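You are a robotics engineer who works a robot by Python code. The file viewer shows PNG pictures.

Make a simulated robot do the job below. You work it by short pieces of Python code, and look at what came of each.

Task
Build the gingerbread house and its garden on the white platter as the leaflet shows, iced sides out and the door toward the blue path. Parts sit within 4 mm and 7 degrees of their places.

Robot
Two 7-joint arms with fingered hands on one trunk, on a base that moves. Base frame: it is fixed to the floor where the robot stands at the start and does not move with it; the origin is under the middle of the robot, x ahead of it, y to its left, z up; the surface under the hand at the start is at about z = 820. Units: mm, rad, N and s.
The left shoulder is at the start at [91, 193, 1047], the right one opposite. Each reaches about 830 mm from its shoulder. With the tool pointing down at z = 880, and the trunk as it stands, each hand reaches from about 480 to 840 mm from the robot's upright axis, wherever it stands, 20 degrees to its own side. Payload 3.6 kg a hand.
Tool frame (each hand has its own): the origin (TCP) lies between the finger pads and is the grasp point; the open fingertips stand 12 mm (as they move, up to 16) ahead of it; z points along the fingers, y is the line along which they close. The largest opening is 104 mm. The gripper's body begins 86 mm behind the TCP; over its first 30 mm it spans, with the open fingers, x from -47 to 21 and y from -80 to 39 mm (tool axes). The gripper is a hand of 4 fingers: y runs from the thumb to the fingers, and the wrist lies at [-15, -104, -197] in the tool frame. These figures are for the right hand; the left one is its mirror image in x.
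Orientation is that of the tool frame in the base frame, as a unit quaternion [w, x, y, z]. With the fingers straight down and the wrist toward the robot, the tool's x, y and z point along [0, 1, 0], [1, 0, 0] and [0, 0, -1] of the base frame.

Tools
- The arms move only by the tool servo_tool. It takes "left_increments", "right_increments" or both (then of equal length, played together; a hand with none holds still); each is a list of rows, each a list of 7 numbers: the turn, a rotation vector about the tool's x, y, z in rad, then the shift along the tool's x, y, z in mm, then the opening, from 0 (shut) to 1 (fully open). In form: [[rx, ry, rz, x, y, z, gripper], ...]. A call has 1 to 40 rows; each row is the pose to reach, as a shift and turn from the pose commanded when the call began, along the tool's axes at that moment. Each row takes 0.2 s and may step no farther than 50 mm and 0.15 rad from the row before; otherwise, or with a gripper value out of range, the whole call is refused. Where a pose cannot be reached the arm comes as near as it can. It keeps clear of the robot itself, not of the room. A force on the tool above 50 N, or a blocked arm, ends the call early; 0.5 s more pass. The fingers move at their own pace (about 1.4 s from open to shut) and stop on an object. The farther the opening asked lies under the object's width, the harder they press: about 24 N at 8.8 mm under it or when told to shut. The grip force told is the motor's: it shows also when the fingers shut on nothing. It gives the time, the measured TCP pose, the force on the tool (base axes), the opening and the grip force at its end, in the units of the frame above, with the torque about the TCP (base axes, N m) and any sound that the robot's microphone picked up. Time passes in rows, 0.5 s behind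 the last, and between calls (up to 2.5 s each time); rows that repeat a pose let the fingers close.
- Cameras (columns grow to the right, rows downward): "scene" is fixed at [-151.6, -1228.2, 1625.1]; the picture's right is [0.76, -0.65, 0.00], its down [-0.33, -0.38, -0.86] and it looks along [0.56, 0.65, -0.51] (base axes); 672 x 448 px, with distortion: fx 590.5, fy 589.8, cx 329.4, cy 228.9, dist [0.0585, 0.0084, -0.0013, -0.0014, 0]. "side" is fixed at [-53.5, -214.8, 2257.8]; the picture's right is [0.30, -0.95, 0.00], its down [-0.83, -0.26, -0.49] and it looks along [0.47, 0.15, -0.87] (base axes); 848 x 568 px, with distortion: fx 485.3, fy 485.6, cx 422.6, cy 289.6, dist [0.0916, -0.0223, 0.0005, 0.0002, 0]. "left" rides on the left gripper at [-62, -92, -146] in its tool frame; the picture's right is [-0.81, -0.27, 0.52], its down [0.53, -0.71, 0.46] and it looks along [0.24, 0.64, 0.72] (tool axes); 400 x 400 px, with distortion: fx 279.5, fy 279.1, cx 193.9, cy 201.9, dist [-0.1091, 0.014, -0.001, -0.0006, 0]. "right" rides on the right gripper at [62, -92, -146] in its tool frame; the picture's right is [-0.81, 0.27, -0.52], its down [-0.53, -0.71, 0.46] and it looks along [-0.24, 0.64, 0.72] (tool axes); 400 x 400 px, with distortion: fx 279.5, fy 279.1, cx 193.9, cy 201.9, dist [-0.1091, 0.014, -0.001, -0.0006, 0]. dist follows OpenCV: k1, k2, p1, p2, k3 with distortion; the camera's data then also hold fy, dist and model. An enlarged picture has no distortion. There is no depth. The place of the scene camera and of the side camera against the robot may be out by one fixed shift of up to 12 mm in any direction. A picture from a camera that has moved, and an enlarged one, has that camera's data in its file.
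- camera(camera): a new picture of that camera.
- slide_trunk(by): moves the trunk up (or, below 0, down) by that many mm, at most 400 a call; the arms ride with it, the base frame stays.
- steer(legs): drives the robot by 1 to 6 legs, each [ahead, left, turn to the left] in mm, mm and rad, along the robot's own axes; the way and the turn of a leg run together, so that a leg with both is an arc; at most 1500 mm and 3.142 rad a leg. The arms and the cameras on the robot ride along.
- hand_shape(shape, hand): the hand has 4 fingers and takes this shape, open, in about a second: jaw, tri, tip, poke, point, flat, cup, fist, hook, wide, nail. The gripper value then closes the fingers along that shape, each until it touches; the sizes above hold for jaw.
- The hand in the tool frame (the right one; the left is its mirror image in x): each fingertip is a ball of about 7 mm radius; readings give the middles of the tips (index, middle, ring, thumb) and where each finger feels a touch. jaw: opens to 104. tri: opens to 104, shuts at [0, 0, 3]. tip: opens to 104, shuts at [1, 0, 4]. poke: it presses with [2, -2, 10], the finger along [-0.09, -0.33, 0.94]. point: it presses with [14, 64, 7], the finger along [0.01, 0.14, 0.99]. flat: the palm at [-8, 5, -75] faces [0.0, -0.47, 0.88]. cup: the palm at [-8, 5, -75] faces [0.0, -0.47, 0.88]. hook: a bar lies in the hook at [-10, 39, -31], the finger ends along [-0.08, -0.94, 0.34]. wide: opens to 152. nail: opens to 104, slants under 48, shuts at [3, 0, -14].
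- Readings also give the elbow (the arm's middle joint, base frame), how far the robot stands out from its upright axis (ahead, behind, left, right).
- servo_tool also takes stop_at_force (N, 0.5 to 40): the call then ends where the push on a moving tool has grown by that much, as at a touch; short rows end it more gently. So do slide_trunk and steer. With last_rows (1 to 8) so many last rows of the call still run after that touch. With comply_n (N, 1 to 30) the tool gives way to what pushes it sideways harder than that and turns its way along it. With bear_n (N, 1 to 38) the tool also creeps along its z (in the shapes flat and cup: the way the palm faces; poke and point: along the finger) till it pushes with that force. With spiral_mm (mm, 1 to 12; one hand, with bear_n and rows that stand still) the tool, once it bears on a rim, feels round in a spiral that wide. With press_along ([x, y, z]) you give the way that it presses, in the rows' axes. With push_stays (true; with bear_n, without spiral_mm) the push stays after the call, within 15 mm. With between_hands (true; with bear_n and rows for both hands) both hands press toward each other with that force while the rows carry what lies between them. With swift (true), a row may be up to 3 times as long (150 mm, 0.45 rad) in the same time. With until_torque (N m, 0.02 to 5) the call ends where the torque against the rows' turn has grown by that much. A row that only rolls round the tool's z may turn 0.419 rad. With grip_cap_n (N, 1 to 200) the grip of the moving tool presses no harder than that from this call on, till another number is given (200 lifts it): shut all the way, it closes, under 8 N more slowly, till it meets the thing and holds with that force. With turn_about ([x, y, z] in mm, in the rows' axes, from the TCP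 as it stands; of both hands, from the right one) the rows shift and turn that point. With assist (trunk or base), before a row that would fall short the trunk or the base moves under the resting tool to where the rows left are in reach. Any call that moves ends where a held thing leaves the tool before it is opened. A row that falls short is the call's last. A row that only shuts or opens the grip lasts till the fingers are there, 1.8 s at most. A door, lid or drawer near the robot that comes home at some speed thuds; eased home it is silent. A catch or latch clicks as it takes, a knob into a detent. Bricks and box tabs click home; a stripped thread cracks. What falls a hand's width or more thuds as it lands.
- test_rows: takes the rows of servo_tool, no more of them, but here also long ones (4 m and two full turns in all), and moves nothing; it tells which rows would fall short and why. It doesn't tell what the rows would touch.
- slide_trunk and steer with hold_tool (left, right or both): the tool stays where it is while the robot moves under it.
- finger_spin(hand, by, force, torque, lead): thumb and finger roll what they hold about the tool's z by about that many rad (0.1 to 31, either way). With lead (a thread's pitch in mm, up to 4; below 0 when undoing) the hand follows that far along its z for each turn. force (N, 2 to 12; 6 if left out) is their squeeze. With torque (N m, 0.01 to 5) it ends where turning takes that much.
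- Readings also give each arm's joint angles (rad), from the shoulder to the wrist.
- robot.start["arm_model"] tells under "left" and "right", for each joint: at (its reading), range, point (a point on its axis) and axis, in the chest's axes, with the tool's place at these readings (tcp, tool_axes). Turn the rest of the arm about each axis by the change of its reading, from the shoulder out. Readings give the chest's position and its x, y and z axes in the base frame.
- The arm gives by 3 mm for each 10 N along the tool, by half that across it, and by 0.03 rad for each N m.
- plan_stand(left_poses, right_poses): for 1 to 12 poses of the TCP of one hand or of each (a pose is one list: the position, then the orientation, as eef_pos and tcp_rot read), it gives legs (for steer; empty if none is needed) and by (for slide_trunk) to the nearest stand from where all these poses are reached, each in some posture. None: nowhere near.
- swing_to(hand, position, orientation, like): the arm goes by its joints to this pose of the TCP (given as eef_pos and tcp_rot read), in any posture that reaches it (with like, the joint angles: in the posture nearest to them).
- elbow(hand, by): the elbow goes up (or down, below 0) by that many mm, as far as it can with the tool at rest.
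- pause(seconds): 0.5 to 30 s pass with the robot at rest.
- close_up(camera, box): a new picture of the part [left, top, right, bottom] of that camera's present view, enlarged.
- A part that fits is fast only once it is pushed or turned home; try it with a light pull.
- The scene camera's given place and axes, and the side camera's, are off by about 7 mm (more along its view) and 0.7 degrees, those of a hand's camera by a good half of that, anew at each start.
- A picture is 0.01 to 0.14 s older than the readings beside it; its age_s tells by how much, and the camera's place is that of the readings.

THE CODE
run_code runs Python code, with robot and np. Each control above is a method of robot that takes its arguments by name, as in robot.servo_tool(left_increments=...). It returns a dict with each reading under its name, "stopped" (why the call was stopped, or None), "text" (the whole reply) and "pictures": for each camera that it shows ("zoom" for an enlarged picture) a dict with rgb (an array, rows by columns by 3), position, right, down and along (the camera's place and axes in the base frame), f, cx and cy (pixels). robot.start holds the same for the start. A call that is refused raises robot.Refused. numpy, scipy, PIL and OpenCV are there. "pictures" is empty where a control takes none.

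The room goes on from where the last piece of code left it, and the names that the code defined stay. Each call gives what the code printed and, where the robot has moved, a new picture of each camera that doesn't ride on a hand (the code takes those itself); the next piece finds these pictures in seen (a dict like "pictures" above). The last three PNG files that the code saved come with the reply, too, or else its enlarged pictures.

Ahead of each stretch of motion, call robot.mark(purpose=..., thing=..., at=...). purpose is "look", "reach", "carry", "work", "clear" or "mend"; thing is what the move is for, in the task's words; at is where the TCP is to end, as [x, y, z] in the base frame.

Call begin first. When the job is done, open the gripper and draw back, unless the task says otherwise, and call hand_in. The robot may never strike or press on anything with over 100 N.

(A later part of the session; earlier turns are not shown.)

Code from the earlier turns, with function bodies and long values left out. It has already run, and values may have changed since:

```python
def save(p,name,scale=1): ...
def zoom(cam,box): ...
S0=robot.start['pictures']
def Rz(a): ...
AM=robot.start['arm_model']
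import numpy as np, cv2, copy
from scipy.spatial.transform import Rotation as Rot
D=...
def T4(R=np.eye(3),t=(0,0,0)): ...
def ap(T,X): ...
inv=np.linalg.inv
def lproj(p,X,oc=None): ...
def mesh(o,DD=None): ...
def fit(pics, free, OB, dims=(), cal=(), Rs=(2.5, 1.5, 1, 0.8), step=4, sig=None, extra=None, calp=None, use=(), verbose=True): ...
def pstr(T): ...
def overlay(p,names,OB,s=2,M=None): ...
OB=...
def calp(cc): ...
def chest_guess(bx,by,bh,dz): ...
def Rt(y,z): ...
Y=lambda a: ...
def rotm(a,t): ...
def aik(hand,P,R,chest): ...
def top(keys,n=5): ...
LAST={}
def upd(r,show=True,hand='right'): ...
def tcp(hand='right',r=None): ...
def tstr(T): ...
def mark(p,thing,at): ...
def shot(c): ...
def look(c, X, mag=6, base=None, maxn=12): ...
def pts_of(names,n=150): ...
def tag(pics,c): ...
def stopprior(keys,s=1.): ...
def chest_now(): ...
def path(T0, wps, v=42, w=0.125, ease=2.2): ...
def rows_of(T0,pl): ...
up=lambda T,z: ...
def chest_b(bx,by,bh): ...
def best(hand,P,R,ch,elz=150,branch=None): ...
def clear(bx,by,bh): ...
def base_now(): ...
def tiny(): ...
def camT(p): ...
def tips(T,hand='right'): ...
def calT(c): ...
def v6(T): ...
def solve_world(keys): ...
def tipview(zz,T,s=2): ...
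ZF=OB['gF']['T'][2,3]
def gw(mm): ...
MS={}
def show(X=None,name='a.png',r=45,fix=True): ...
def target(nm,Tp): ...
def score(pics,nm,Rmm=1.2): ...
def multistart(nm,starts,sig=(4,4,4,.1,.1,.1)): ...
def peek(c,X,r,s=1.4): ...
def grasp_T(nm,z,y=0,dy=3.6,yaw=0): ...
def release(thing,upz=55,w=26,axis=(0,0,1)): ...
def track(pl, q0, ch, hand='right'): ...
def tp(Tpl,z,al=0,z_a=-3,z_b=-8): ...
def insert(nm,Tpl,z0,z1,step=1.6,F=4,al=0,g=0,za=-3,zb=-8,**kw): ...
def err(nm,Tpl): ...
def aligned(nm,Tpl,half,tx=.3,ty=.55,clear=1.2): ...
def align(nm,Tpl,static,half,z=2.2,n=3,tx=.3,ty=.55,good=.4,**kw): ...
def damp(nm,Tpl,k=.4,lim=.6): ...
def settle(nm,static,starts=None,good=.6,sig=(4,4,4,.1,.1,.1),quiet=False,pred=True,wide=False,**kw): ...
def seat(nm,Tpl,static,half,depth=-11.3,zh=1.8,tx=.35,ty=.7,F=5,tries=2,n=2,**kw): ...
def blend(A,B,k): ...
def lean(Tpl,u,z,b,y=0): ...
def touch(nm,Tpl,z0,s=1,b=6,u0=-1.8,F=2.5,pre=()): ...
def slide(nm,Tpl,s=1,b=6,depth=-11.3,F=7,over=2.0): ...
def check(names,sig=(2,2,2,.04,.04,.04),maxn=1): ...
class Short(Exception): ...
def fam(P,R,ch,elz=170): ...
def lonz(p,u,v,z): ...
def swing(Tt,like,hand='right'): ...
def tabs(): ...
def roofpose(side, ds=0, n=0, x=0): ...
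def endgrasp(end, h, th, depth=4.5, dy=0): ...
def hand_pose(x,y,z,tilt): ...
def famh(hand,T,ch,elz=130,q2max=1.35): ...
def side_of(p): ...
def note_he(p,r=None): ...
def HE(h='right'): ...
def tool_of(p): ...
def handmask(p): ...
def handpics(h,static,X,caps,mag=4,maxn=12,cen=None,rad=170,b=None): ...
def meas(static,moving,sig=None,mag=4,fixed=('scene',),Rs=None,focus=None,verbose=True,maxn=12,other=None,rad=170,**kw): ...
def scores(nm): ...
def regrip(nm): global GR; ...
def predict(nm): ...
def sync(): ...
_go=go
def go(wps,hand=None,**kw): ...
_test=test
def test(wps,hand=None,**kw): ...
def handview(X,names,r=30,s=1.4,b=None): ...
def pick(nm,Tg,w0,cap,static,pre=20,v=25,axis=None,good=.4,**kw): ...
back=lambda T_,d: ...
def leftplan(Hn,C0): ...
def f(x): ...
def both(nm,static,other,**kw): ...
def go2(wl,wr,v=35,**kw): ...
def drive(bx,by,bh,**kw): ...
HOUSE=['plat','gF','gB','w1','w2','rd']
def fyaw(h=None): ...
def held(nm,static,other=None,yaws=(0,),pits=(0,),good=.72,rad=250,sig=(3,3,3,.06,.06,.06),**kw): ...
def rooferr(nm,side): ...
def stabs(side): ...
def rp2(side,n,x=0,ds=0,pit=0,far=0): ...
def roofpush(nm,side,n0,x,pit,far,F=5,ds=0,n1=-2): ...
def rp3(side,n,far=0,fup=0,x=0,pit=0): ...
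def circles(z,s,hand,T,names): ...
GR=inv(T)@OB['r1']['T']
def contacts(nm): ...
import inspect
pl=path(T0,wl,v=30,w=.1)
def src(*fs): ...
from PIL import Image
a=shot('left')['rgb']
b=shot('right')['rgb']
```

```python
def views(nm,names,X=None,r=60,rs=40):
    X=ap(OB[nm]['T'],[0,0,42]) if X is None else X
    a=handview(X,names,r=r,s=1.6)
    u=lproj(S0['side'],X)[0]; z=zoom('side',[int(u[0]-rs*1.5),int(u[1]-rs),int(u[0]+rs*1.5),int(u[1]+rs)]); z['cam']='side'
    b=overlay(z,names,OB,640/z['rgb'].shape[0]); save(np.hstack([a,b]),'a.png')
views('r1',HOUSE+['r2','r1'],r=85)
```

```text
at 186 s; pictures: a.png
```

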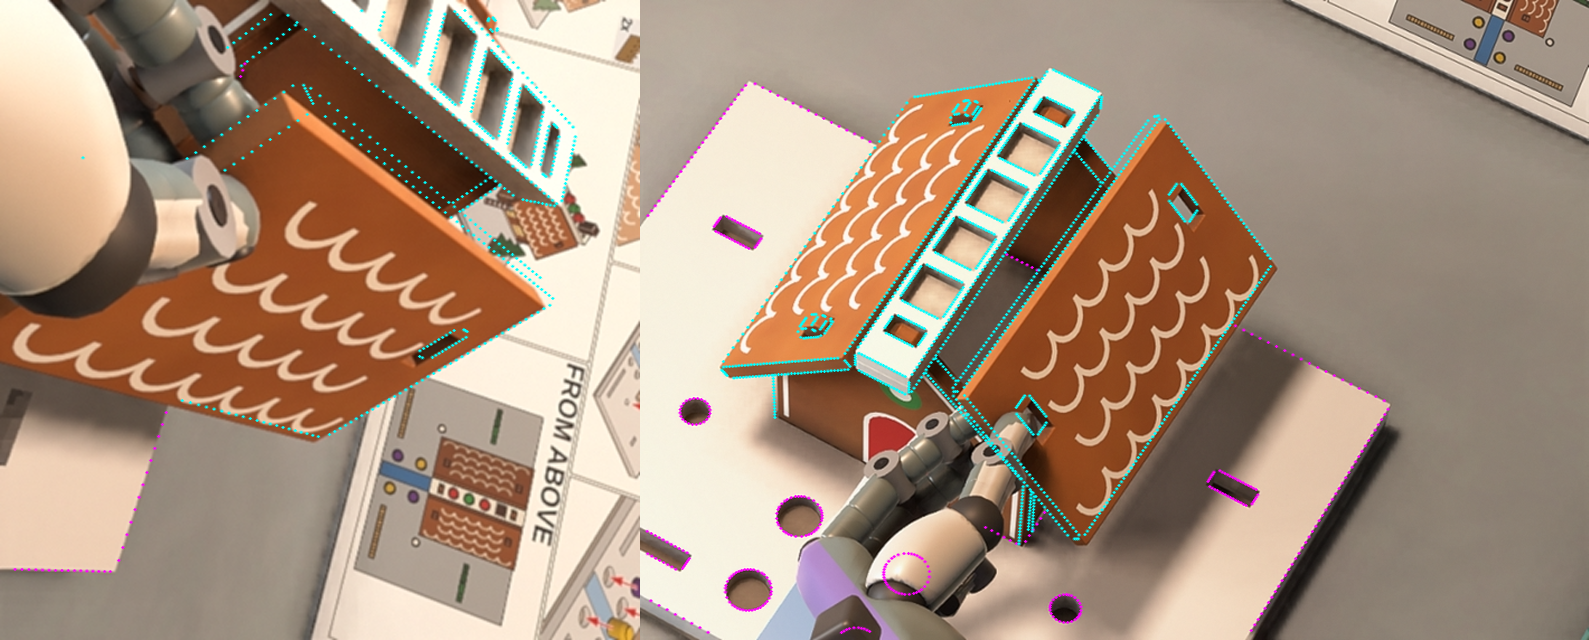

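```python
from scipy.optimize import least_squares
def views(nm,names,X=None,r=60,rs=40):
    global VW
    X=ap(OB[nm]['T'],[0,0,42]) if X is None else X; b=MS['b']
    u=np.clip(lproj(b,X)[0],r,400-r); zh=zoom(side_of(b),[int(u[0]-r),int(u[1]-r),int(u[0]+r),int(u[1]+r)]); zh['cam']=b['cam']; zh['caps']=b.get('caps',())
    u=lproj(S0['side'],X)[0]; z=zoom('side',[int(u[0]-rs*1.5),int(u[1]-rs),int(u[0]+rs*1.5),int(u[1]+rs)]); z['cam']='side'
    VW=[(zh,1.6,0),(z,640/z['rgb'].shape[0],640)]
    save(np.hstack([overlay(p,names,OB,s) for p,s,o in VW]),'a.png')
def clickfit(nm,obs):
    T0=OB[nm]['T'].copy(); c=T4(np.eye(3),np.mean([o[0] for o in obs],0))
    def Tof(x): return T0@c@T4(Rot.from_rotvec(x[3:]).as_matrix(),x[:3])@inv(c)
    def f(x):
        out=[]
        for X,uv in obs:
            p,s,o=VW[0 if uv[0]<640 else 1]; out+=list((lproj(p,ap(Tof(x),X))[0]+.5)*s-.5+[o,0]-uv)
        return np.r_[out,x[:3]*.05,x[3:]*2]
    r=least_squares(f,np.zeros(6)); OB[nm]['T']=Tof(r.x); print(pstr(OB[nm]['T']),'res',np.round(r.fun[:-6],1).tolist())
views('r1',HOUSE+['r2','r1'],r=85)
t,w_,h_=D['r_t']/2,D['r_w'],D['r_h']
clickfit('r1',[([-t,-w_,h_],(1163,123)),([-t,-w_,0],(1276,268)),([-t,w_,0],(1087,544)),([-t,w_,h_],(968,402)),([-t,w_,h_],(283,93)),([-t,-w_,h_],(543,308)),([-t,-w_,0],(318,440))])
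FX=[p for p in MS['F'] if p['cam']=='side']
fit(MS['H']+FX,{'r1':[3,3,3,.06,.06,.06]},OB,Rs=(2,1.2,.8),verbose=False,step=5); print(pstr(OB['r1']['T']),scores('r1')); rooferr('r1',-1)
views('r1',HOUSE+['r2','r1'],r=85); contacts('r1')
```

```text
[-1.4 -94.5 56.1 | yaw 88.4 p 45.2 r 0.4] res [1.8, -2.3, 2.2, -2.0, -5.2, 0.6, -9.1, -2.5, -1.7, 6.3, 1.0, -4.5, -2.6, 2.4]
[-2.4 -95.7 58.0 | yaw 90.6 p 44.3 r 2.3] {'h': 0.97, 'sc': 0.07, 'si': 0.91}
  holes (n, x, up-slope): front [26.2, -0.6, -2.8] back [25.3, -0.7, -6.8] ypr 0.4 -0.7 1.9
  touch in part [[3.5, 72.3, 70.3], [3.6, 73.4, 53.3], [-3.3, 74.1, 61.5]]
at 186 s; pictures: a.png
```

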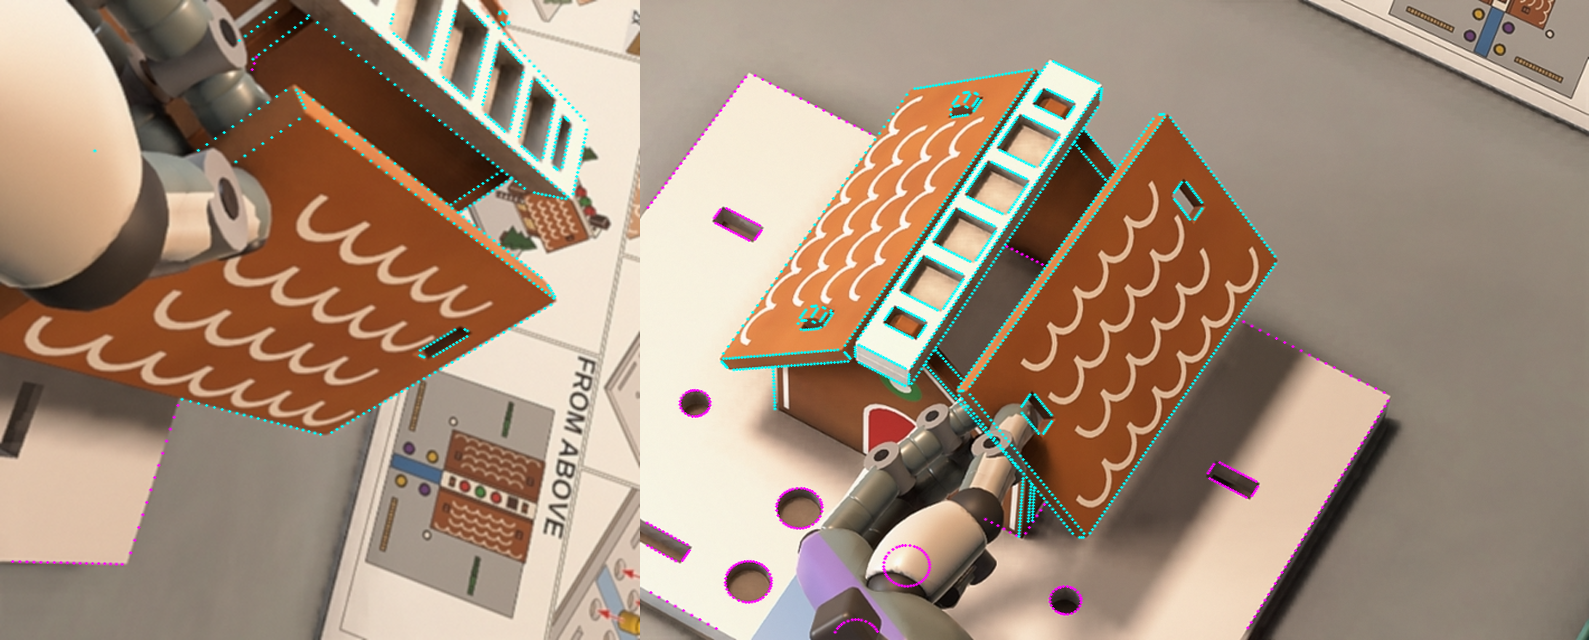

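```python
regrip('r1')
def held2(nm,static,sig=(3,3,3,.06,.06,.06),good=.8,yaws=(0,),shifts=((0,0,0),),cams=('side',),other=None,**kw):
    # as held, with more starts; only the cameras named count
    predict(nm); T=meas(static,[nm],fixed=cams,other=other,rad=250,verbose=False,**kw); out=[]
    B=[MS['b']]+([MS['b2']] if other else []); FX=[p for p in MS['F'] if p['cam'] in('side','scene')]; done=False
    for sh in shifts:
      for yw in yaws:
        for coarse in (False,True):
            OB[nm]['T']=T@T4(Rz(np.radians(yw)),sh)@GR
            if coarse: fit(B+FX,{nm:list(sig)},OB,Rs=(4,3,2),verbose=False)
            fit(MS['H']+MS['F'],{nm:list(sig)},OB,Rs=(2,1.2,.8),verbose=False,step=7)
            s=scores(nm); out.append((sum(s.values()),OB[nm]['T'],s))
            if s.get('h',1)>good and max([v for k,v in s.items() if k!='h'] or [1])>good: done=True; break
        if done: break
      if done: break
    _,OB[nm]['T'],s=max(out,key=lambda a:a[0]); d=inv(T)@OB[nm]['T']@inv(GR)
    print(nm,pstr(OB[nm]['T']),s,'tries',len(out),'slip(tool)',pstr(d)); regrip(nm); return T
SHF=((0,0,0),(2.5,0,0),(-2.5,0,0),(0,2,0),(0,-2,0))
go([(target('r1',rp3(-1,19,x=-.3)),0),(target('r1',rp3(-1,14.5,x=-.3)),0)],v=8)
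held2('r1',HOUSE+['r2'],yaws=(0,5,-5),shifts=SHF); rooferr('r1',-1); views('r1',HOUSE+['r2','r1'],r=85)
```

```text
t=187.4  [-76.2 -40.0 97.0 | yaw 90.3 p 42.3 r -89.0] F [ 0.  -0.1 -0.4] M [0.04, 0.05, 0.02] w 2.0 gf 20.3
r1 [0.3 -84.1 53.5 | yaw 90.6 p 45.2 r 0.1] {'h': 0.89, 'si': 0.83} tries 1 slip(tool) [0.1 0.1 -0.0 | yaw 0.1 p 0.0 r -0.1]
  holes (n, x, up-slope): front [14.0, 0.1, -0.1] back [13.2, 0.0, 0.5] ypr 0.4 0.2 -0.3
at 187 s; pictures: scene, side, a.png
```

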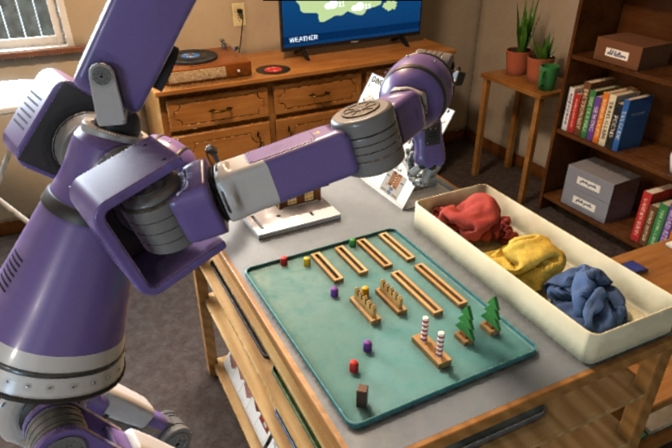

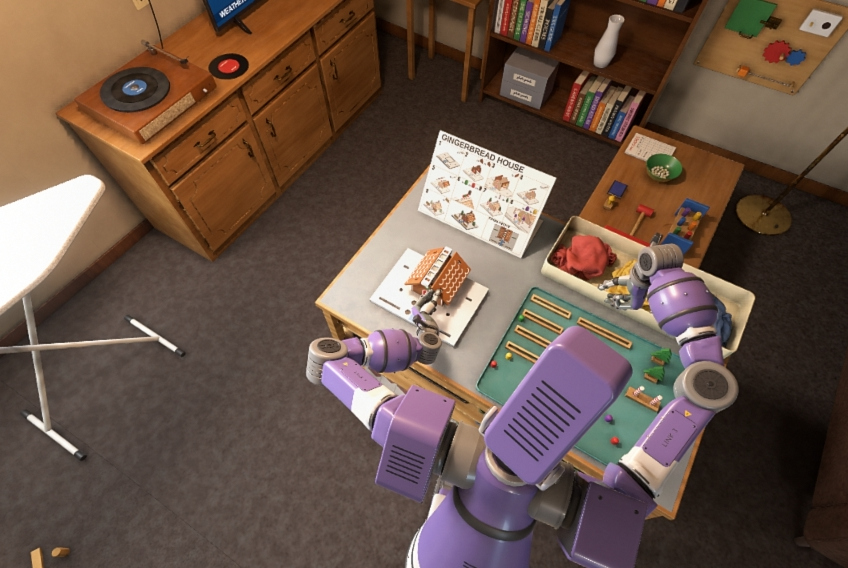

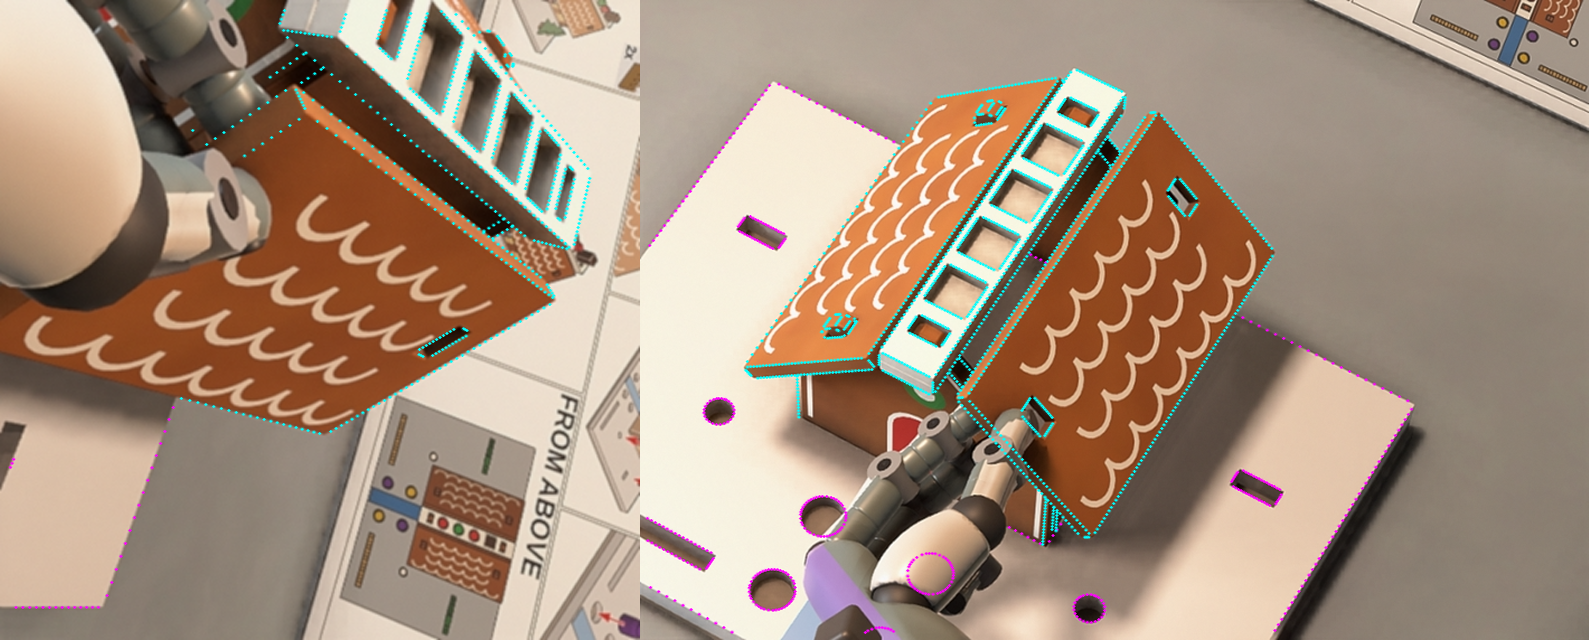

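```python
pl=[(target('r1',rp3(-1,n,x=-.15)),0) for n in np.arange(12.5,-2,-1.3)]
r=go(None,pl=pl,stop_at_force=6); sync()
held2('r1',HOUSE+['r2'],yaws=(0,5,-5),shifts=SHF); rooferr('r1',-1); views('r1',HOUSE+['r2','r1'],r=85); contacts('r1')
```

```text
t=190.1  [-76.4 -29.6 89.2 | yaw 89.7 p 41.9 r -89.4] F [-0.2 -2.   1.1] M [-0.06, 0.02, -0.09] w 2.2 gf 19.6
r1 [-0.5 -74.7 43.7 | yaw 90.1 p 44.5 r -0.2] {'h': 0.78, 'si': 0.49} tries 30 slip(tool) [0.1 -0.7 -0.8 | yaw 0.1 p -0.1 r -0.0]
  holes (n, x, up-slope): front [0.6, -0.7, -0.2] back [0.6, -0.7, 0.3] ypr 0.0 -0.5 -0.2
  touch in part [[3.4, 73.5, 70.7], [3.4, 72.8, 52.6], [-3.7, 73.2, 61.3]]
at 190 s; pictures: scene, side, a.png
```

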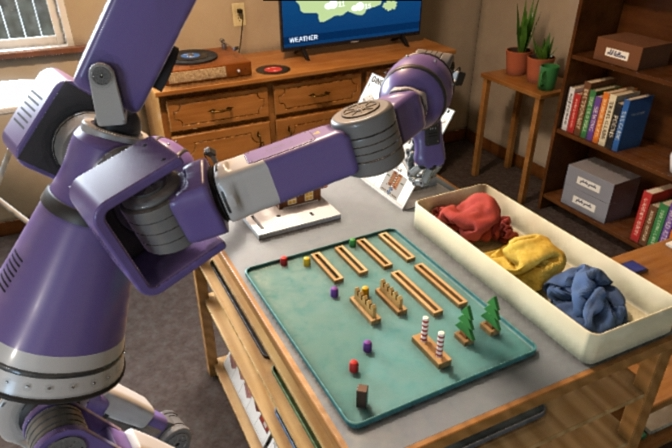

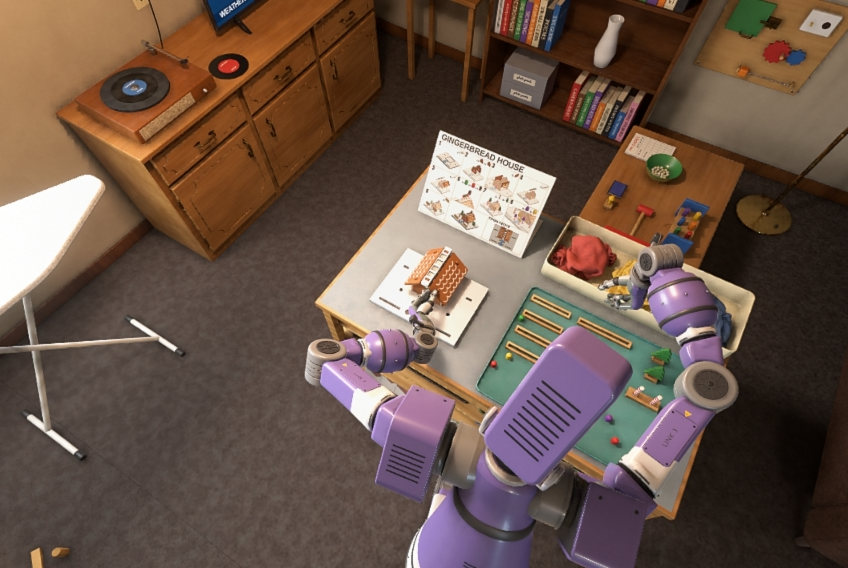

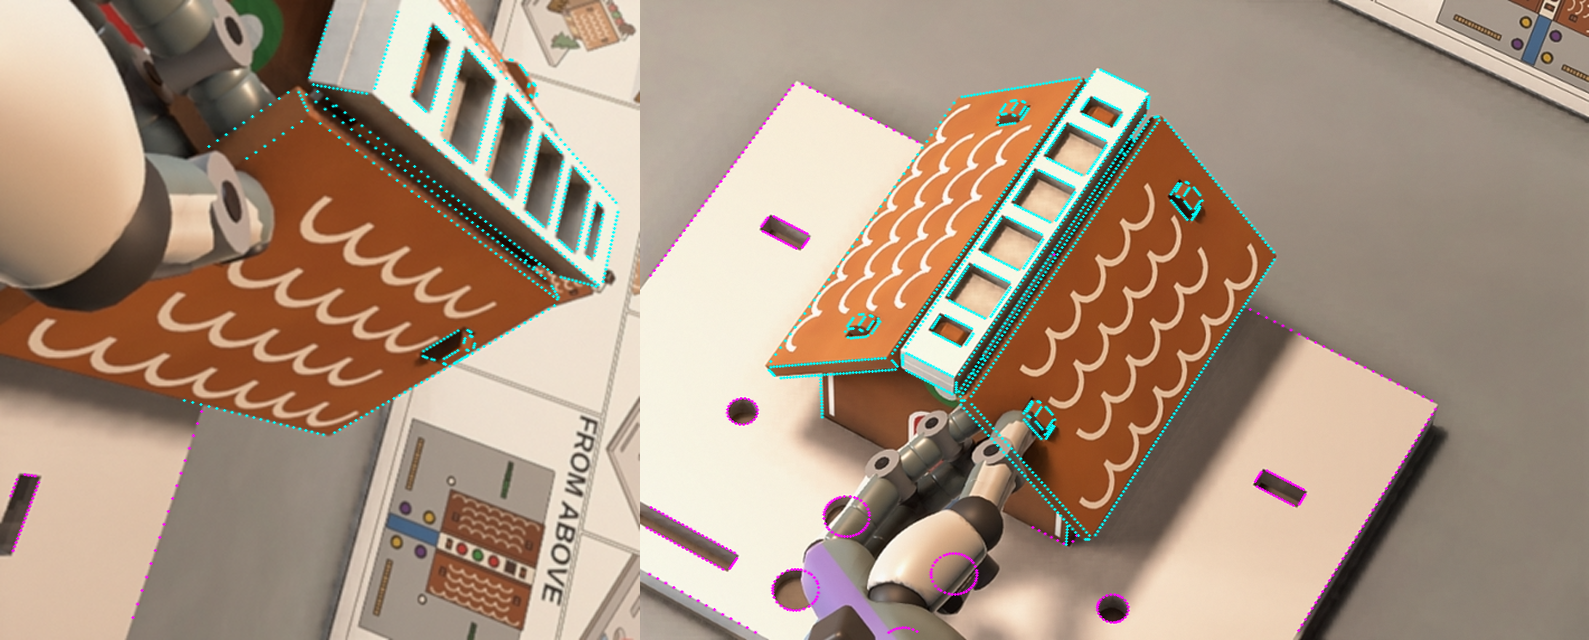

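```python
for n,o in OB.items(): print(n,{k:v for k,v in o.items() if k!='T' and not isinstance(v,(np.ndarray,dict))},pstr(o['T']))
print(chest_now()); print(LAST['left_joints'] if 'left_joints' in LAST else [k for k in LAST])
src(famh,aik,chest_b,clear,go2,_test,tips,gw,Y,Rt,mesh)
b=shot('right'); ims=[]
for n in ['re1','y1','gr']:
    u=lproj(b,ap(OB[n]['T'],[0,0,10]))[0]; z=zoom('right',[int(u[0]-30),int(u[1]-30),int(u[0]+30),int(u[1]+30)]); ims.append(z['rgb'])
ims2=[]
for n in ['re1','gr','y2']:
    u=lproj(S0['scene'],ap(OB[n]['T'],[0,0,10]))[0]; z=zoom('scene',[int(u[0]-30),int(u[1]-30),int(u[0]+30),int(u[1]+30)]); ims2.append(cv2.resize(z['rgb'],(400,400)))
save(np.vstack([np.hstack(ims),np.hstack(ims2)]),'a.png')
```

```text
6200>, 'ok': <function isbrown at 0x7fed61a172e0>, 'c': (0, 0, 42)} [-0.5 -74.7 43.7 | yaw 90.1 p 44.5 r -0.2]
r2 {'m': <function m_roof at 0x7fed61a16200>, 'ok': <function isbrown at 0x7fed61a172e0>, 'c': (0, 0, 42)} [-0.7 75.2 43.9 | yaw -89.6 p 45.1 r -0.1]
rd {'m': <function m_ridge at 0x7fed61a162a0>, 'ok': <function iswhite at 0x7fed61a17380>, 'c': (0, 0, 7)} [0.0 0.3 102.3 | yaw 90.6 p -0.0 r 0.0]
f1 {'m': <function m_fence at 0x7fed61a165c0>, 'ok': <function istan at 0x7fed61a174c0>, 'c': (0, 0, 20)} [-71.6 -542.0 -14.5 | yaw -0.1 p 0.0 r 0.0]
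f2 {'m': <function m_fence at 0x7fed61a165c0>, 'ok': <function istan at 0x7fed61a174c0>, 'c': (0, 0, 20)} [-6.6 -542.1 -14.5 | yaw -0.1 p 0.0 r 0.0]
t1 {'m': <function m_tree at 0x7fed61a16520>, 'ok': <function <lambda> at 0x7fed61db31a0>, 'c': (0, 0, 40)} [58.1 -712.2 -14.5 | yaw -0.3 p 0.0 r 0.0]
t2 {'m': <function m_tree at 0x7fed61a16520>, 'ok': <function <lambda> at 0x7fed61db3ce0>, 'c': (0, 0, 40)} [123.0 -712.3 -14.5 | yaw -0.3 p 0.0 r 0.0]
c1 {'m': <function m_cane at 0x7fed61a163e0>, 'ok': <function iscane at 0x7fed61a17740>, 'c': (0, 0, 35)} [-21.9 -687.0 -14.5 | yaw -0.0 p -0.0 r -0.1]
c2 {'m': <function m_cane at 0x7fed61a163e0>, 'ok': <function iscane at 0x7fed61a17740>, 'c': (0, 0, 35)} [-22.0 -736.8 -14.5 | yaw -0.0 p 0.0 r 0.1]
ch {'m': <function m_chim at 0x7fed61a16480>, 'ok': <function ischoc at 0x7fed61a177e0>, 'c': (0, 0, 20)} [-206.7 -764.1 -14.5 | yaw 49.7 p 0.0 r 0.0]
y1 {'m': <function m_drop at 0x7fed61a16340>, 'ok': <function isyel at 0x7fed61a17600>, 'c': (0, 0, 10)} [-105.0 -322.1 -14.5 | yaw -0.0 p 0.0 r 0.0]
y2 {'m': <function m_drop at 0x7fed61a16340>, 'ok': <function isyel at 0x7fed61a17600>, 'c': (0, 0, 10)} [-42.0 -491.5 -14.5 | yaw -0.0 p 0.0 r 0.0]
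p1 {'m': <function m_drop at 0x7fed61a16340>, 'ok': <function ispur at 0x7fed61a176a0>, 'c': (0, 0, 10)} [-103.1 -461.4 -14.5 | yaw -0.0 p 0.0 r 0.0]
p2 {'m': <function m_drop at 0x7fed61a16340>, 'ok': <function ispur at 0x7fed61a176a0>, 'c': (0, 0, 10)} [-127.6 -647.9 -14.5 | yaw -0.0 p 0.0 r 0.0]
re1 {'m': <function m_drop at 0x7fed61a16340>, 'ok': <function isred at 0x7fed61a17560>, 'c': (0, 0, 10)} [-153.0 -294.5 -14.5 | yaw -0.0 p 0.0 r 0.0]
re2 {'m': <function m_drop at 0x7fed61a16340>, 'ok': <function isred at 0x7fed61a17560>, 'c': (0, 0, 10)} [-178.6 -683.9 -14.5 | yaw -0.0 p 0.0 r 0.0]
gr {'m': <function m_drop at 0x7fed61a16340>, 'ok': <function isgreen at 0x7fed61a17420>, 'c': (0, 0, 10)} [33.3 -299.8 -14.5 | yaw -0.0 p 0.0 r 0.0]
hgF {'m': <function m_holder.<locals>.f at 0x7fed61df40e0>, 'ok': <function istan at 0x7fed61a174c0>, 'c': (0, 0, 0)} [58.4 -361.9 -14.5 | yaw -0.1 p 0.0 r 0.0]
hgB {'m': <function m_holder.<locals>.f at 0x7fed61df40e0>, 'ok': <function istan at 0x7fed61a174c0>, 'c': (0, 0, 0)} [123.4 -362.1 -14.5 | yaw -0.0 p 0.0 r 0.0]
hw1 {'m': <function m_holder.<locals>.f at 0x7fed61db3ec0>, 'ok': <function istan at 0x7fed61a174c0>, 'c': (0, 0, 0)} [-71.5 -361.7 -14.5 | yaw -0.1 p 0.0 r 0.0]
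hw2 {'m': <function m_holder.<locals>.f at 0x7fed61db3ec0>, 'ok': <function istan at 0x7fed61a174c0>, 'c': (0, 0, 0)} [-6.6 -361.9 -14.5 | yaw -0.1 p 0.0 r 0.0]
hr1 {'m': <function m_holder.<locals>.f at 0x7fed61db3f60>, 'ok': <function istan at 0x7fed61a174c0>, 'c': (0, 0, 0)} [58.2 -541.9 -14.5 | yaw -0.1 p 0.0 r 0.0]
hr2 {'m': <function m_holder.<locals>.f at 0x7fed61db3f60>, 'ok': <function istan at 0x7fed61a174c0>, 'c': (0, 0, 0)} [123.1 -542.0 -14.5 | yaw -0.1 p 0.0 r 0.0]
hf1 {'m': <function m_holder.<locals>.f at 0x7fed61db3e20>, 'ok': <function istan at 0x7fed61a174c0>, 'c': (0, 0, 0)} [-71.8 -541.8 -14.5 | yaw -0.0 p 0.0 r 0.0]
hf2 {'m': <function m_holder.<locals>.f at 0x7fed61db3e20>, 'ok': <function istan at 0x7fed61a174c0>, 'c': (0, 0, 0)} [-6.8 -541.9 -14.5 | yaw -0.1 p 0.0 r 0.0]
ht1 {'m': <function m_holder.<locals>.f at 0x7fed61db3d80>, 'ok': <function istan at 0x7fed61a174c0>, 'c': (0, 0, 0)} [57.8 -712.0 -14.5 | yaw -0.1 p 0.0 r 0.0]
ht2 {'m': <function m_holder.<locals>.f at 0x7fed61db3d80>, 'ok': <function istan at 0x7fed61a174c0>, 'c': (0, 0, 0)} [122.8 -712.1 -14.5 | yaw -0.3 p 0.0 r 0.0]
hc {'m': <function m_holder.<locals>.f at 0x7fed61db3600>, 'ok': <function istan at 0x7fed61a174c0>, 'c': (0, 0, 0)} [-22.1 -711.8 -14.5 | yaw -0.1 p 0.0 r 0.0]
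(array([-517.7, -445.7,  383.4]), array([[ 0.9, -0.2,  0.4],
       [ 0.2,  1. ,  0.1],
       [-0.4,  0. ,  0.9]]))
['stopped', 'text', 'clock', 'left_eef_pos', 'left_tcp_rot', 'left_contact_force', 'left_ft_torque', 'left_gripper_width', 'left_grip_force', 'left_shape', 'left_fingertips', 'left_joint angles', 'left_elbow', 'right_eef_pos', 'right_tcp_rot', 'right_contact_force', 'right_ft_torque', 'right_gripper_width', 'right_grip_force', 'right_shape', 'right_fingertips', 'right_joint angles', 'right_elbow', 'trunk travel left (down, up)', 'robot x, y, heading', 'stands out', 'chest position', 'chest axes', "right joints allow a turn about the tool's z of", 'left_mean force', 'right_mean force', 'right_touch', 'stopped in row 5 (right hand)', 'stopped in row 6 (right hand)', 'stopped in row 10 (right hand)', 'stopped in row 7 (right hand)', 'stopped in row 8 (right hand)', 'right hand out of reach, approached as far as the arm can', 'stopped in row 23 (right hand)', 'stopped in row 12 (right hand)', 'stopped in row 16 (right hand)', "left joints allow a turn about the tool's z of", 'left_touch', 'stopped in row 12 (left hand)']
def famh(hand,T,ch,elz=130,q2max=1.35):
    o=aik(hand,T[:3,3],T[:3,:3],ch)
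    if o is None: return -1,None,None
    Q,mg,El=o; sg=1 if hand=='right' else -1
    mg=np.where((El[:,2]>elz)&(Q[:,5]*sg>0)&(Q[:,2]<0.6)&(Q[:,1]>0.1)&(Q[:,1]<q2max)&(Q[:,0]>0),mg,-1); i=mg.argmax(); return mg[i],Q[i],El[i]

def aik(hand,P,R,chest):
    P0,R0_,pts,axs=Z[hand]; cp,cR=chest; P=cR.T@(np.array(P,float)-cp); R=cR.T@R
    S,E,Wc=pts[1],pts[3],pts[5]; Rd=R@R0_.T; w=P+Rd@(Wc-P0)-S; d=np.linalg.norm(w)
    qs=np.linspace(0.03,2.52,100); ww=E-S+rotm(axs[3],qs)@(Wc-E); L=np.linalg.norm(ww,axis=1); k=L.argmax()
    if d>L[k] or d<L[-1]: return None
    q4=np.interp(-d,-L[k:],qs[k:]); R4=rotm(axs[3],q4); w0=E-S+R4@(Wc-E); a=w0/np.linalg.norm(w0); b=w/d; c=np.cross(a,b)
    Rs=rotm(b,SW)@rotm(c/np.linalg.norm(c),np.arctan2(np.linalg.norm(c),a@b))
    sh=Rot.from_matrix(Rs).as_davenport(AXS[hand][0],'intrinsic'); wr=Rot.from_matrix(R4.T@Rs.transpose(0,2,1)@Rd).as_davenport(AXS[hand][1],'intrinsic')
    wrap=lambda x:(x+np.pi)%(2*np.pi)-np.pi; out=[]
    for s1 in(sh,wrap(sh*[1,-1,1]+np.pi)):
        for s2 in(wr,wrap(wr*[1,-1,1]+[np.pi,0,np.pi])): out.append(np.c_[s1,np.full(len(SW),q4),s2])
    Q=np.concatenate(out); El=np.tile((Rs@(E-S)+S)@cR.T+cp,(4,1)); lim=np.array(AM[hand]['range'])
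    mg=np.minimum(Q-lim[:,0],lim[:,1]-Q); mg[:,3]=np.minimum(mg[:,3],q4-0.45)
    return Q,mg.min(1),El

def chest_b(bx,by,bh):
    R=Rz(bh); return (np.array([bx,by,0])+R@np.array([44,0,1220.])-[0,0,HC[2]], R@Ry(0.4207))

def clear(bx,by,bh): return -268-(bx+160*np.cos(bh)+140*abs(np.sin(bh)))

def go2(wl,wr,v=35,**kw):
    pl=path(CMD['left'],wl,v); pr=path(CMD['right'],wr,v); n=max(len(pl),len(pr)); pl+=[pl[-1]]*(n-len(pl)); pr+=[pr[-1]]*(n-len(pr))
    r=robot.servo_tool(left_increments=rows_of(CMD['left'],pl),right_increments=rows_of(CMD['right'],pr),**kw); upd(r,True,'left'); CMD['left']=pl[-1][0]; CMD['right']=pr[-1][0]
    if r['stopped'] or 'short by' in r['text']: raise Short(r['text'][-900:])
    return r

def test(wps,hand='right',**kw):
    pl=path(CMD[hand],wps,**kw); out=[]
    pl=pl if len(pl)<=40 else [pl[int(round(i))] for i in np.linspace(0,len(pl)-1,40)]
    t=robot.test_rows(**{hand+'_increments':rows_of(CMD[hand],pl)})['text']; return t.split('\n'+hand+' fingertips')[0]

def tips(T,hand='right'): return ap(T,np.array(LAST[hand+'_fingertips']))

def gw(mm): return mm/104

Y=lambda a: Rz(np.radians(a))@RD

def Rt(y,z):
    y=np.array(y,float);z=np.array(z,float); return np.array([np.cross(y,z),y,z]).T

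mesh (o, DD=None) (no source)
at 190 s; pictures: a.png
```

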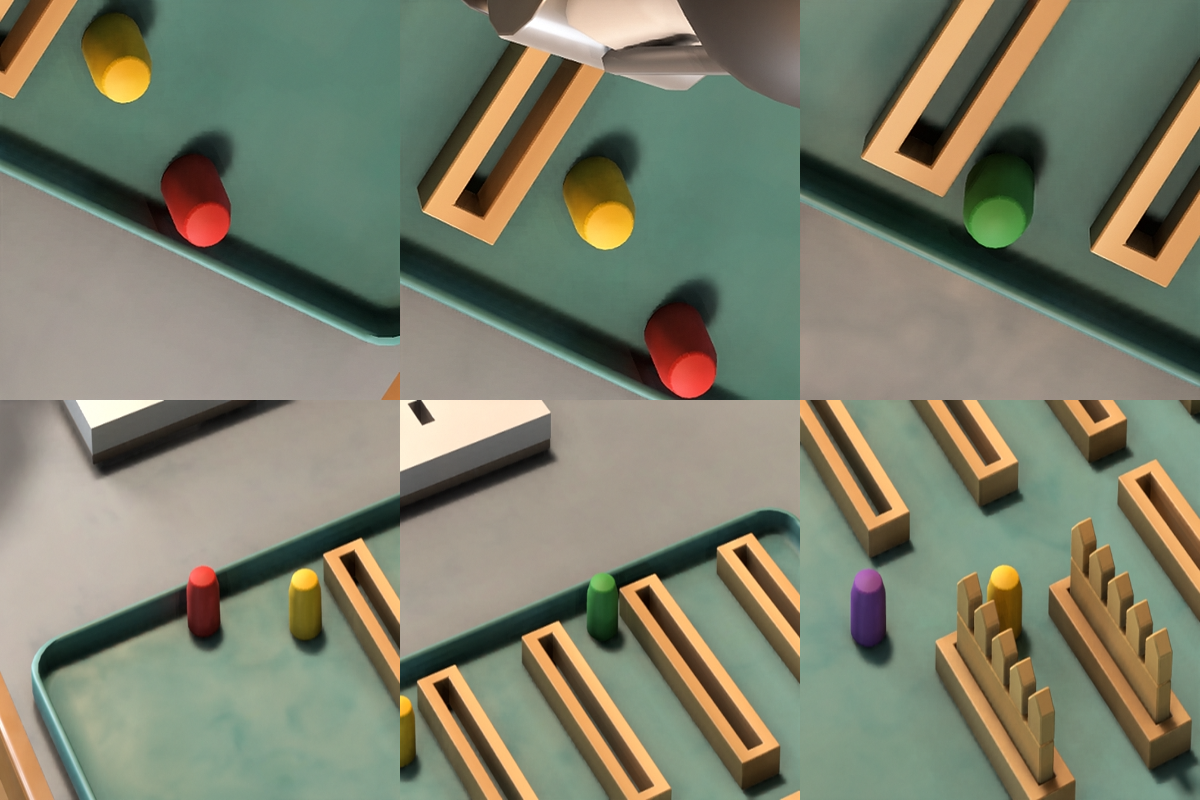

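```python
ch=chest_now(); print(np.round(LAST['left_joint angles'],2),np.round(LAST['right_joint angles'],2),np.round(AM['left']['range'],2).tolist())
SRC={n:ap(OB[n]['T'],[0,0,z]) for n,z in dict(re1=17,gr=17,y1=17,y2=17,p1=17,p2=17,re2=17,ch=33,c1=63,c2=63,t1=51,t2=51,f1=24,f2=24).items()}
DST=dict(k1=(-39,0,128),k4=(39,0,145),cL=(-80,90,55),cR=(-80,-90,55),tL=(5,122,40),tR=(5,-122,40),gLn=(-100,26,12),gRf=(-140,-26,12),fL=(-143,95,13),fR=(-143,-95,13))
def table(hand,ch,items,yaws=range(-120,151,15),q2max=1.5):
    print('     '+' '.join('%5d'%y for y in yaws))
    for n,p in items.items(): print('%-4s '%n+' '.join('%5.2f'%max(famh(hand,T4(Y(y),p),ch,q2max=q2max)[0],-.99) if famh(hand,T4(Y(y),p),ch,q2max=q2max)[0]>0 else '    .' for y in yaws))
table('left',ch,{**SRC,**DST}); table('right',ch,{**SRC,**DST},yaws=range(-180,91,15))
for n in ['re1']:
    ims=[]
    for cam,b,r in(('right',shot('right'),35),('scene',S0['scene'],22)):
        u=lproj(b,ap(OB[n]['T'],[0,10,10]))[0]; z=zoom(cam,[int(u[0]-r),int(u[1]-r),int(u[0]+r),int(u[1]+r)]); z['cam']=cam; s=600/z['rgb'].shape[0]; im=overlay(z,[n,'y1','hw1'],OB,s)
        for (yy,zz),c in zip(((-277,0),(-274,12),(-274,14)),((255,0,0),(255,255,0),(0,255,0))):
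            for xx in range(-200,-100,5):
                v=(lproj(z,np.array([xx,yy,ZF+zz]))[0]+.5)*s-.5; cv2.circle(im,(int(v[0]),int(v[1])),2,c,-1)
        ims.append(im)
save(np.hstack(ims),'a.png')
```

```text
[ 1.2  1.2 -1.5  2.  -0.3 -1.1 -2.2] [ 2.3  0.5 -1.8  1.1 -1.2  1.6 -0.8] [[-1.15, 2.97], [-0.4, 2.57], [-2.57, 2.57], [0.03, 2.51], [-2.86, 2.86], [-2.01, 2.01], [-3.0, 3.0]]
      -120  -105   -90   -75   -60   -45   -30   -15     0    15    30    45    60    75    90   105   120   135   150
re1   0.80  0.92  0.80  0.69  0.58  0.48  0.40  0.35  0.33  0.34  0.39  0.41  0.32  0.21  0.08     .     .  0.14  0.27
gr       .     .     .  0.23  0.51  0.70  0.83  0.88  0.84  0.78  0.70  0.60     .     .     .     .     .     .     .
y1    0.74  0.87  1.01  0.88  0.76  0.65  0.57  0.53  0.51  0.53  0.54  0.47  0.43  0.31  0.18  0.06     .     .     .
y2       .     .     .  0.55  0.60  0.61  0.58  0.54     .     .     .     .     .     .     .     .     .     .     .
p1    0.53  0.63  0.71  0.76  0.79  0.75  0.70  0.68  0.60  0.46     .     .     .     .     .     .     .     .     .
p2       .     .     .     .     .     .     .     .     .     .     .     .     .     .     .     .     .     .     .
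re2      .     .     .     .     .     .     .     .     .     .     .     .     .     .     .     .     .     .     .
ch       .     .     .     .     .     .     .     .     .     .     .     .     .     .     .     .     .     .     .
c1       .     .     .     .     .     .     .     .     .     .     .     .     .     .     .     .     .     .     .
c2       .     .     .     .     .     .     .     .     .     .     .     .     .     .     .     .     .     .     .
t1       .     .     .     .     .     .     .     .     .     .     .     .     .     .     .     .     .     .     .
t2       .     .     .     .     .     .     .     .     .     .     .     .     .     .     .     .     .     .     .
f1       .     .     .     .  0.51  0.51     .     .     .     .     .     .     .     .     .     .     .     .     .
f2       .     .     .     .     .     .     .     .     .     .     .     .     .     .     .     .     .     .     .
k1       .     .     .     .  0.33  0.59  0.79  0.94  1.00  0.92  0.88  0.77  0.64  0.55  0.46  0.41  0.34  0.23     .
k4       .     .     .     .     .     .  0.23  0.50  0.66  0.76  0.79  0.77  0.69  0.55  0.31     .     .     .     .
cL       .     .     .     .     .  0.12  0.46  0.67  0.84  0.95  1.02  0.99  0.85  0.71  0.62  0.54  0.46  0.14     .
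cR    0.19  0.38  0.56  0.73  0.90  1.01  0.88  0.76  0.68  0.63  0.61  0.64  0.58  0.48  0.45  0.41  0.30  0.20  0.12
tL       .     .     .     .     .     .     .     .     .  0.27  0.39  0.43  0.37  0.21     .     .     .     .     .
tR       .     .     .  0.10  0.44  0.66  0.84  0.96  1.01  0.97  0.88  0.75  0.65  0.56  0.50  0.41  0.05     .     .
gLn      .     .     .  0.09  0.40  0.63  0.81  0.97  0.97  0.89  0.84  0.83  0.79  0.65  0.57  0.51  0.45  0.40  0.25
gRf   0.32  0.43  0.57  0.72  0.88  1.02  0.90  0.78  0.68  0.61  0.57  0.57  0.61  0.56  0.48  0.42  0.30  0.18  0.08
fL       .     .     .     .  0.13  0.44  0.66  0.84  0.98  0.97  0.89  0.86  0.87  0.76  0.63  0.55  0.49  0.45  0.34
fR    0.55  0.66  0.75  0.88  0.94  0.81  0.69  0.59  0.51  0.46  0.44  0.46  0.51  0.45  0.41  0.28  0.16  0.02     .
      -180  -165  -150  -135  -120  -105   -90   -75   -60   -45   -30   -15     0    15    30    45    60    75    90
re1      .     .     .     .     .     .     .     .     .     .     .     .  0.24  0.34  0.34  0.28  0.38  0.56  0.25
gr       .     .     .     .     .     .     .     .     .     .     .     .     .  0.53  0.60  0.56  0.11  0.46     .
y1       .     .     .     .     .     .     .     .     .     .     .  0.37  0.47  0.41  0.34  0.34  0.51  0.38  0.47
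y2    0.33  0.32  0.33  0.33  0.34  0.36  0.39  0.39  0.42  0.44  0.51  0.40  0.32  0.25  0.33  0.55  0.24  0.56  0.80
p1    0.52  0.47  0.41  0.39  0.38  0.38  0.39  0.39  0.38  0.39  0.42  0.40  0.29  0.18  0.18  0.35  0.52  0.32  0.61
p2    0.50  0.46  0.42  0.38  0.39  0.36  0.34  0.35  0.34  0.26  0.20  0.06  0.04  0.22  0.29  0.26  0.47  0.58  0.68
re2   0.50  0.44  0.41  0.39  0.35  0.34  0.31  0.23  0.16  0.10  0.05     .     .     .     .     .  0.37  0.46  0.55
ch    0.42  0.38  0.37  0.30  0.31  0.28  0.19  0.11  0.05     .     .     .     .     .     .     .     .     .  0.35
c1    0.30  0.29  0.31  0.32  0.35  0.34  0.38  0.40  0.46  0.51  0.43  0.37  0.41  0.55  0.28  0.43  0.65  0.98  0.90
c2    0.28  0.28  0.29  0.30  0.33  0.37  0.38  0.41  0.49  0.47  0.40  0.39  0.48  0.53  0.24  0.51  0.83  0.95  0.81
t1       .     .     .     .  0.29  0.41  0.46  0.52  0.60  0.56  0.52  0.51  0.60  0.48  0.39  0.58  0.70  0.49  0.21
t2       .     .     .     .     .     .  0.14  0.46  0.65  0.65  0.61  0.65  0.70  0.18  0.44  0.43  0.08     .     .
f1    0.47  0.41  0.38  0.38  0.36  0.37  0.36  0.39  0.38  0.41  0.44  0.33  0.22  0.19  0.34  0.50  0.25  0.57  0.82
f2    0.02  0.06  0.19  0.30  0.33  0.38  0.39  0.42  0.45  0.49  0.50  0.41  0.34  0.33  0.50  0.40  0.41  0.67  0.91
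k1       .     .     .     .     .     .     .     .     .     .     .     .     .     .     .     .     .     .     .
k4       .     .     .     .     .     .     .     .     .     .     .     .     .     .     .     .     .     .     .
cL       .     .     .     .     .     .     .     .     .     .     .     .     .     .     .     .     .     .     .
cR       .     .     .     .     .     .     .     .     .     .     .     .     .     .     .     .     .     .     .
tL       .     .     .     .     .     .     .     .     .     .     .     .     .     .     .     .     .     .     .
tR       .     .     .     .     .     .     .     .     .     .     .     .     .     .     .     .     .     .     .
gLn      .     .     .     .     .     .     .     .     .     .     .     .     .     .     .     .     .     .     .
gRf      .     .     .     .     .     .     .     .     .     .     .     .     .     .     .     .     .     .     .
fL       .     .     .     .     .     .     .     .     .     .     .     .     .     .     .     .     .     .     .
fR       .     .     .     .     .     .     .     .     .     .     .     .     .     .     .     .     .     .     .
at 190 s; pictures: a.png
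```

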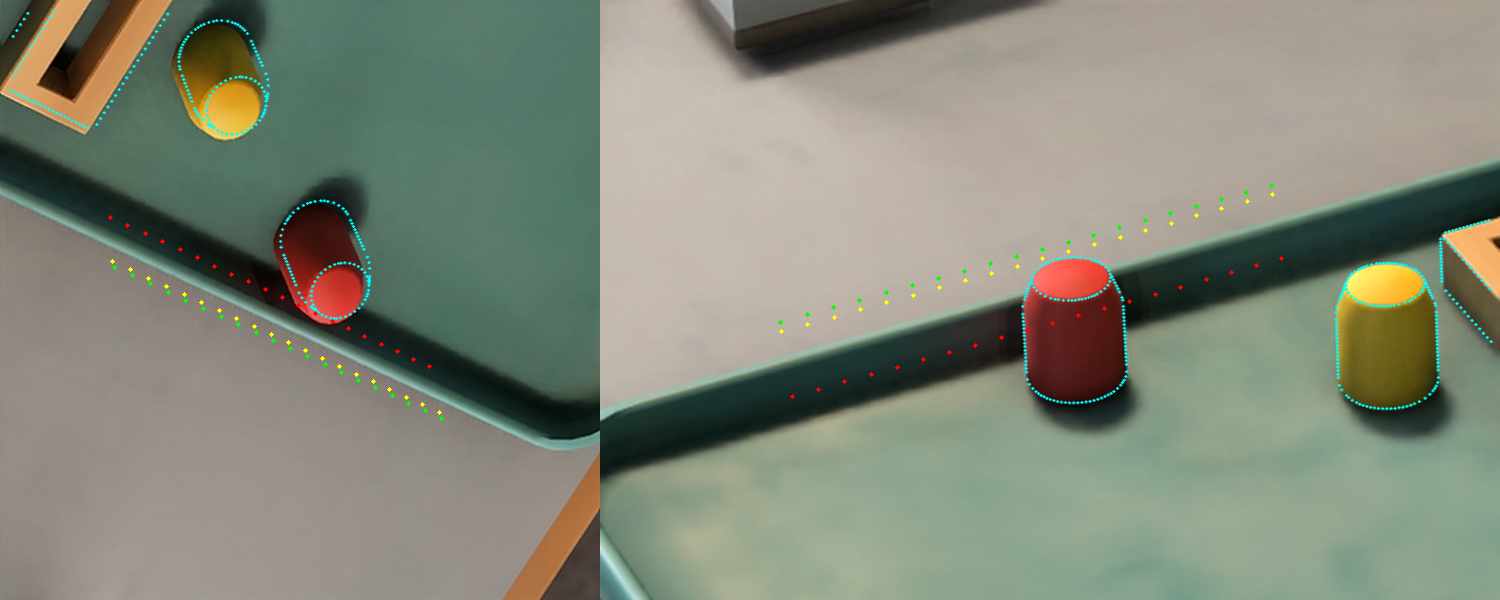

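```python
import itertools,time
NEED=dict(re2=(SRC['re2'],range(-135,46,22)),k3=((13,0,128),(-90,-70,-50,50,70,90)),ch=(SRC['ch'],(49.7,-40.3,-130.3)),k4=((39,0,145),(0,90,-90)),c1=(SRC['c1'],range(-135,46,22)),c2=(SRC['c2'],range(-135,46,22)),
 cL=(DST['cL'],(0,20,40,60)),cR=(DST['cR'],(0,-20,-40)),t1=(SRC['t1'],(0,)),t2=(SRC['t2'],(0,)),tL=(DST['tL'],(0,)),tR=(DST['tR'],(0,)),f1=(SRC['f1'],(0,)),f2=(SRC['f2'],(0,)),fL=(DST['fL'],(0,)),fR=(DST['fR'],(0,)),p2=(SRC['p2'],range(-135,46,22)))
t0=time.time(); res=[]
for hand in('right','left'):
  for bh in ((.2,.4,.6,.8,1.0) if hand=='right' else (-.8,-.6,-.4,-.2,0)):
    for by in (range(-330,-60,50) if hand=='right' else range(-620,-380,50)):
      for cl in (38,80):
        bx=-268-cl-160*np.cos(bh)-140*abs(np.sin(bh)); c=chest_b(bx,by,bh); m={}
        for n in ['t2','tL','ch','fR','fL','re2','k3','k4','c1','c2','cL','cR','t1','tR','f1','f2','p2']:
            p,ys=NEED[n]; m[n]=max(famh(hand,T4(Y(y),p),c,q2max=1.45)[0] for y in ys)
            if m[n]<.05: break
        res.append((len(m),min(m.values()),hand,round(bx),by,bh,min(m,key=m.get)))
    if time.time()-t0>200: break
res.sort(reverse=True)
for r in res[:25]: print(r)
print(time.time()-t0)
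```

```text
(4, np.float64(-1.0), 'left', -518, -470, -0.8, 'fR')
(2, np.float64(-1.0), 'right', -491, -180, 0.2, 'tL')
(2, -1, 'right', -491, -230, 0.2, 'tL')
(2, -1, 'right', -491, -280, 0.2, 'tL')
(2, -1, 'right', -491, -330, 0.2, 'tL')
(2, np.float64(-1.0), 'right', -508, -180, 0.4, 'tL')
(2, np.float64(-1.0), 'right', -508, -230, 0.4, 'tL')
(2, -1, 'right', -508, -330, 0.4, 'tL')
(2, -1, 'right', -533, -230, 0.2, 'tL')
(2, -1, 'right', -533, -280, 0.2, 'tL')
(2, -1, 'right', -533, -330, 0.2, 'tL')
(2, np.float64(-1.0), 'right', -550, -230, 0.4, 'tL')
(2, -1, 'right', -550, -280, 0.4, 'tL')
(2, -1, 'right', -550, -330, 0.4, 'tL')
(2, np.float64(-1.0), 'right', -559, -230, 0.6, 'tL')
(2, -1, 'left', -491, -570, -0.2, 'tL')
(2, -1, 'left', -491, -620, -0.2, 'tL')
(2, np.float64(-1.0), 'left', -508, -520, -0.4, 'tL')
(2, -1, 'left', -508, -570, -0.4, 'tL')
(2, -1, 'left', -508, -620, -0.4, 'tL')
(2, np.float64(-1.0), 'left', -517, -420, -0.6, 'tL')
(2, np.float64(-1.0), 'left', -517, -470, -0.6, 'tL')
(2, -1, 'left', -517, -520, -0.6, 'tL')
(2, -1, 'left', -517, -570, -0.6, 'tL')
(2, -1, 'left', -517, -620, -0.6, 'tL')
0.29138636589050293
at 190 s; pictures: none, as the robot has not moved
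```

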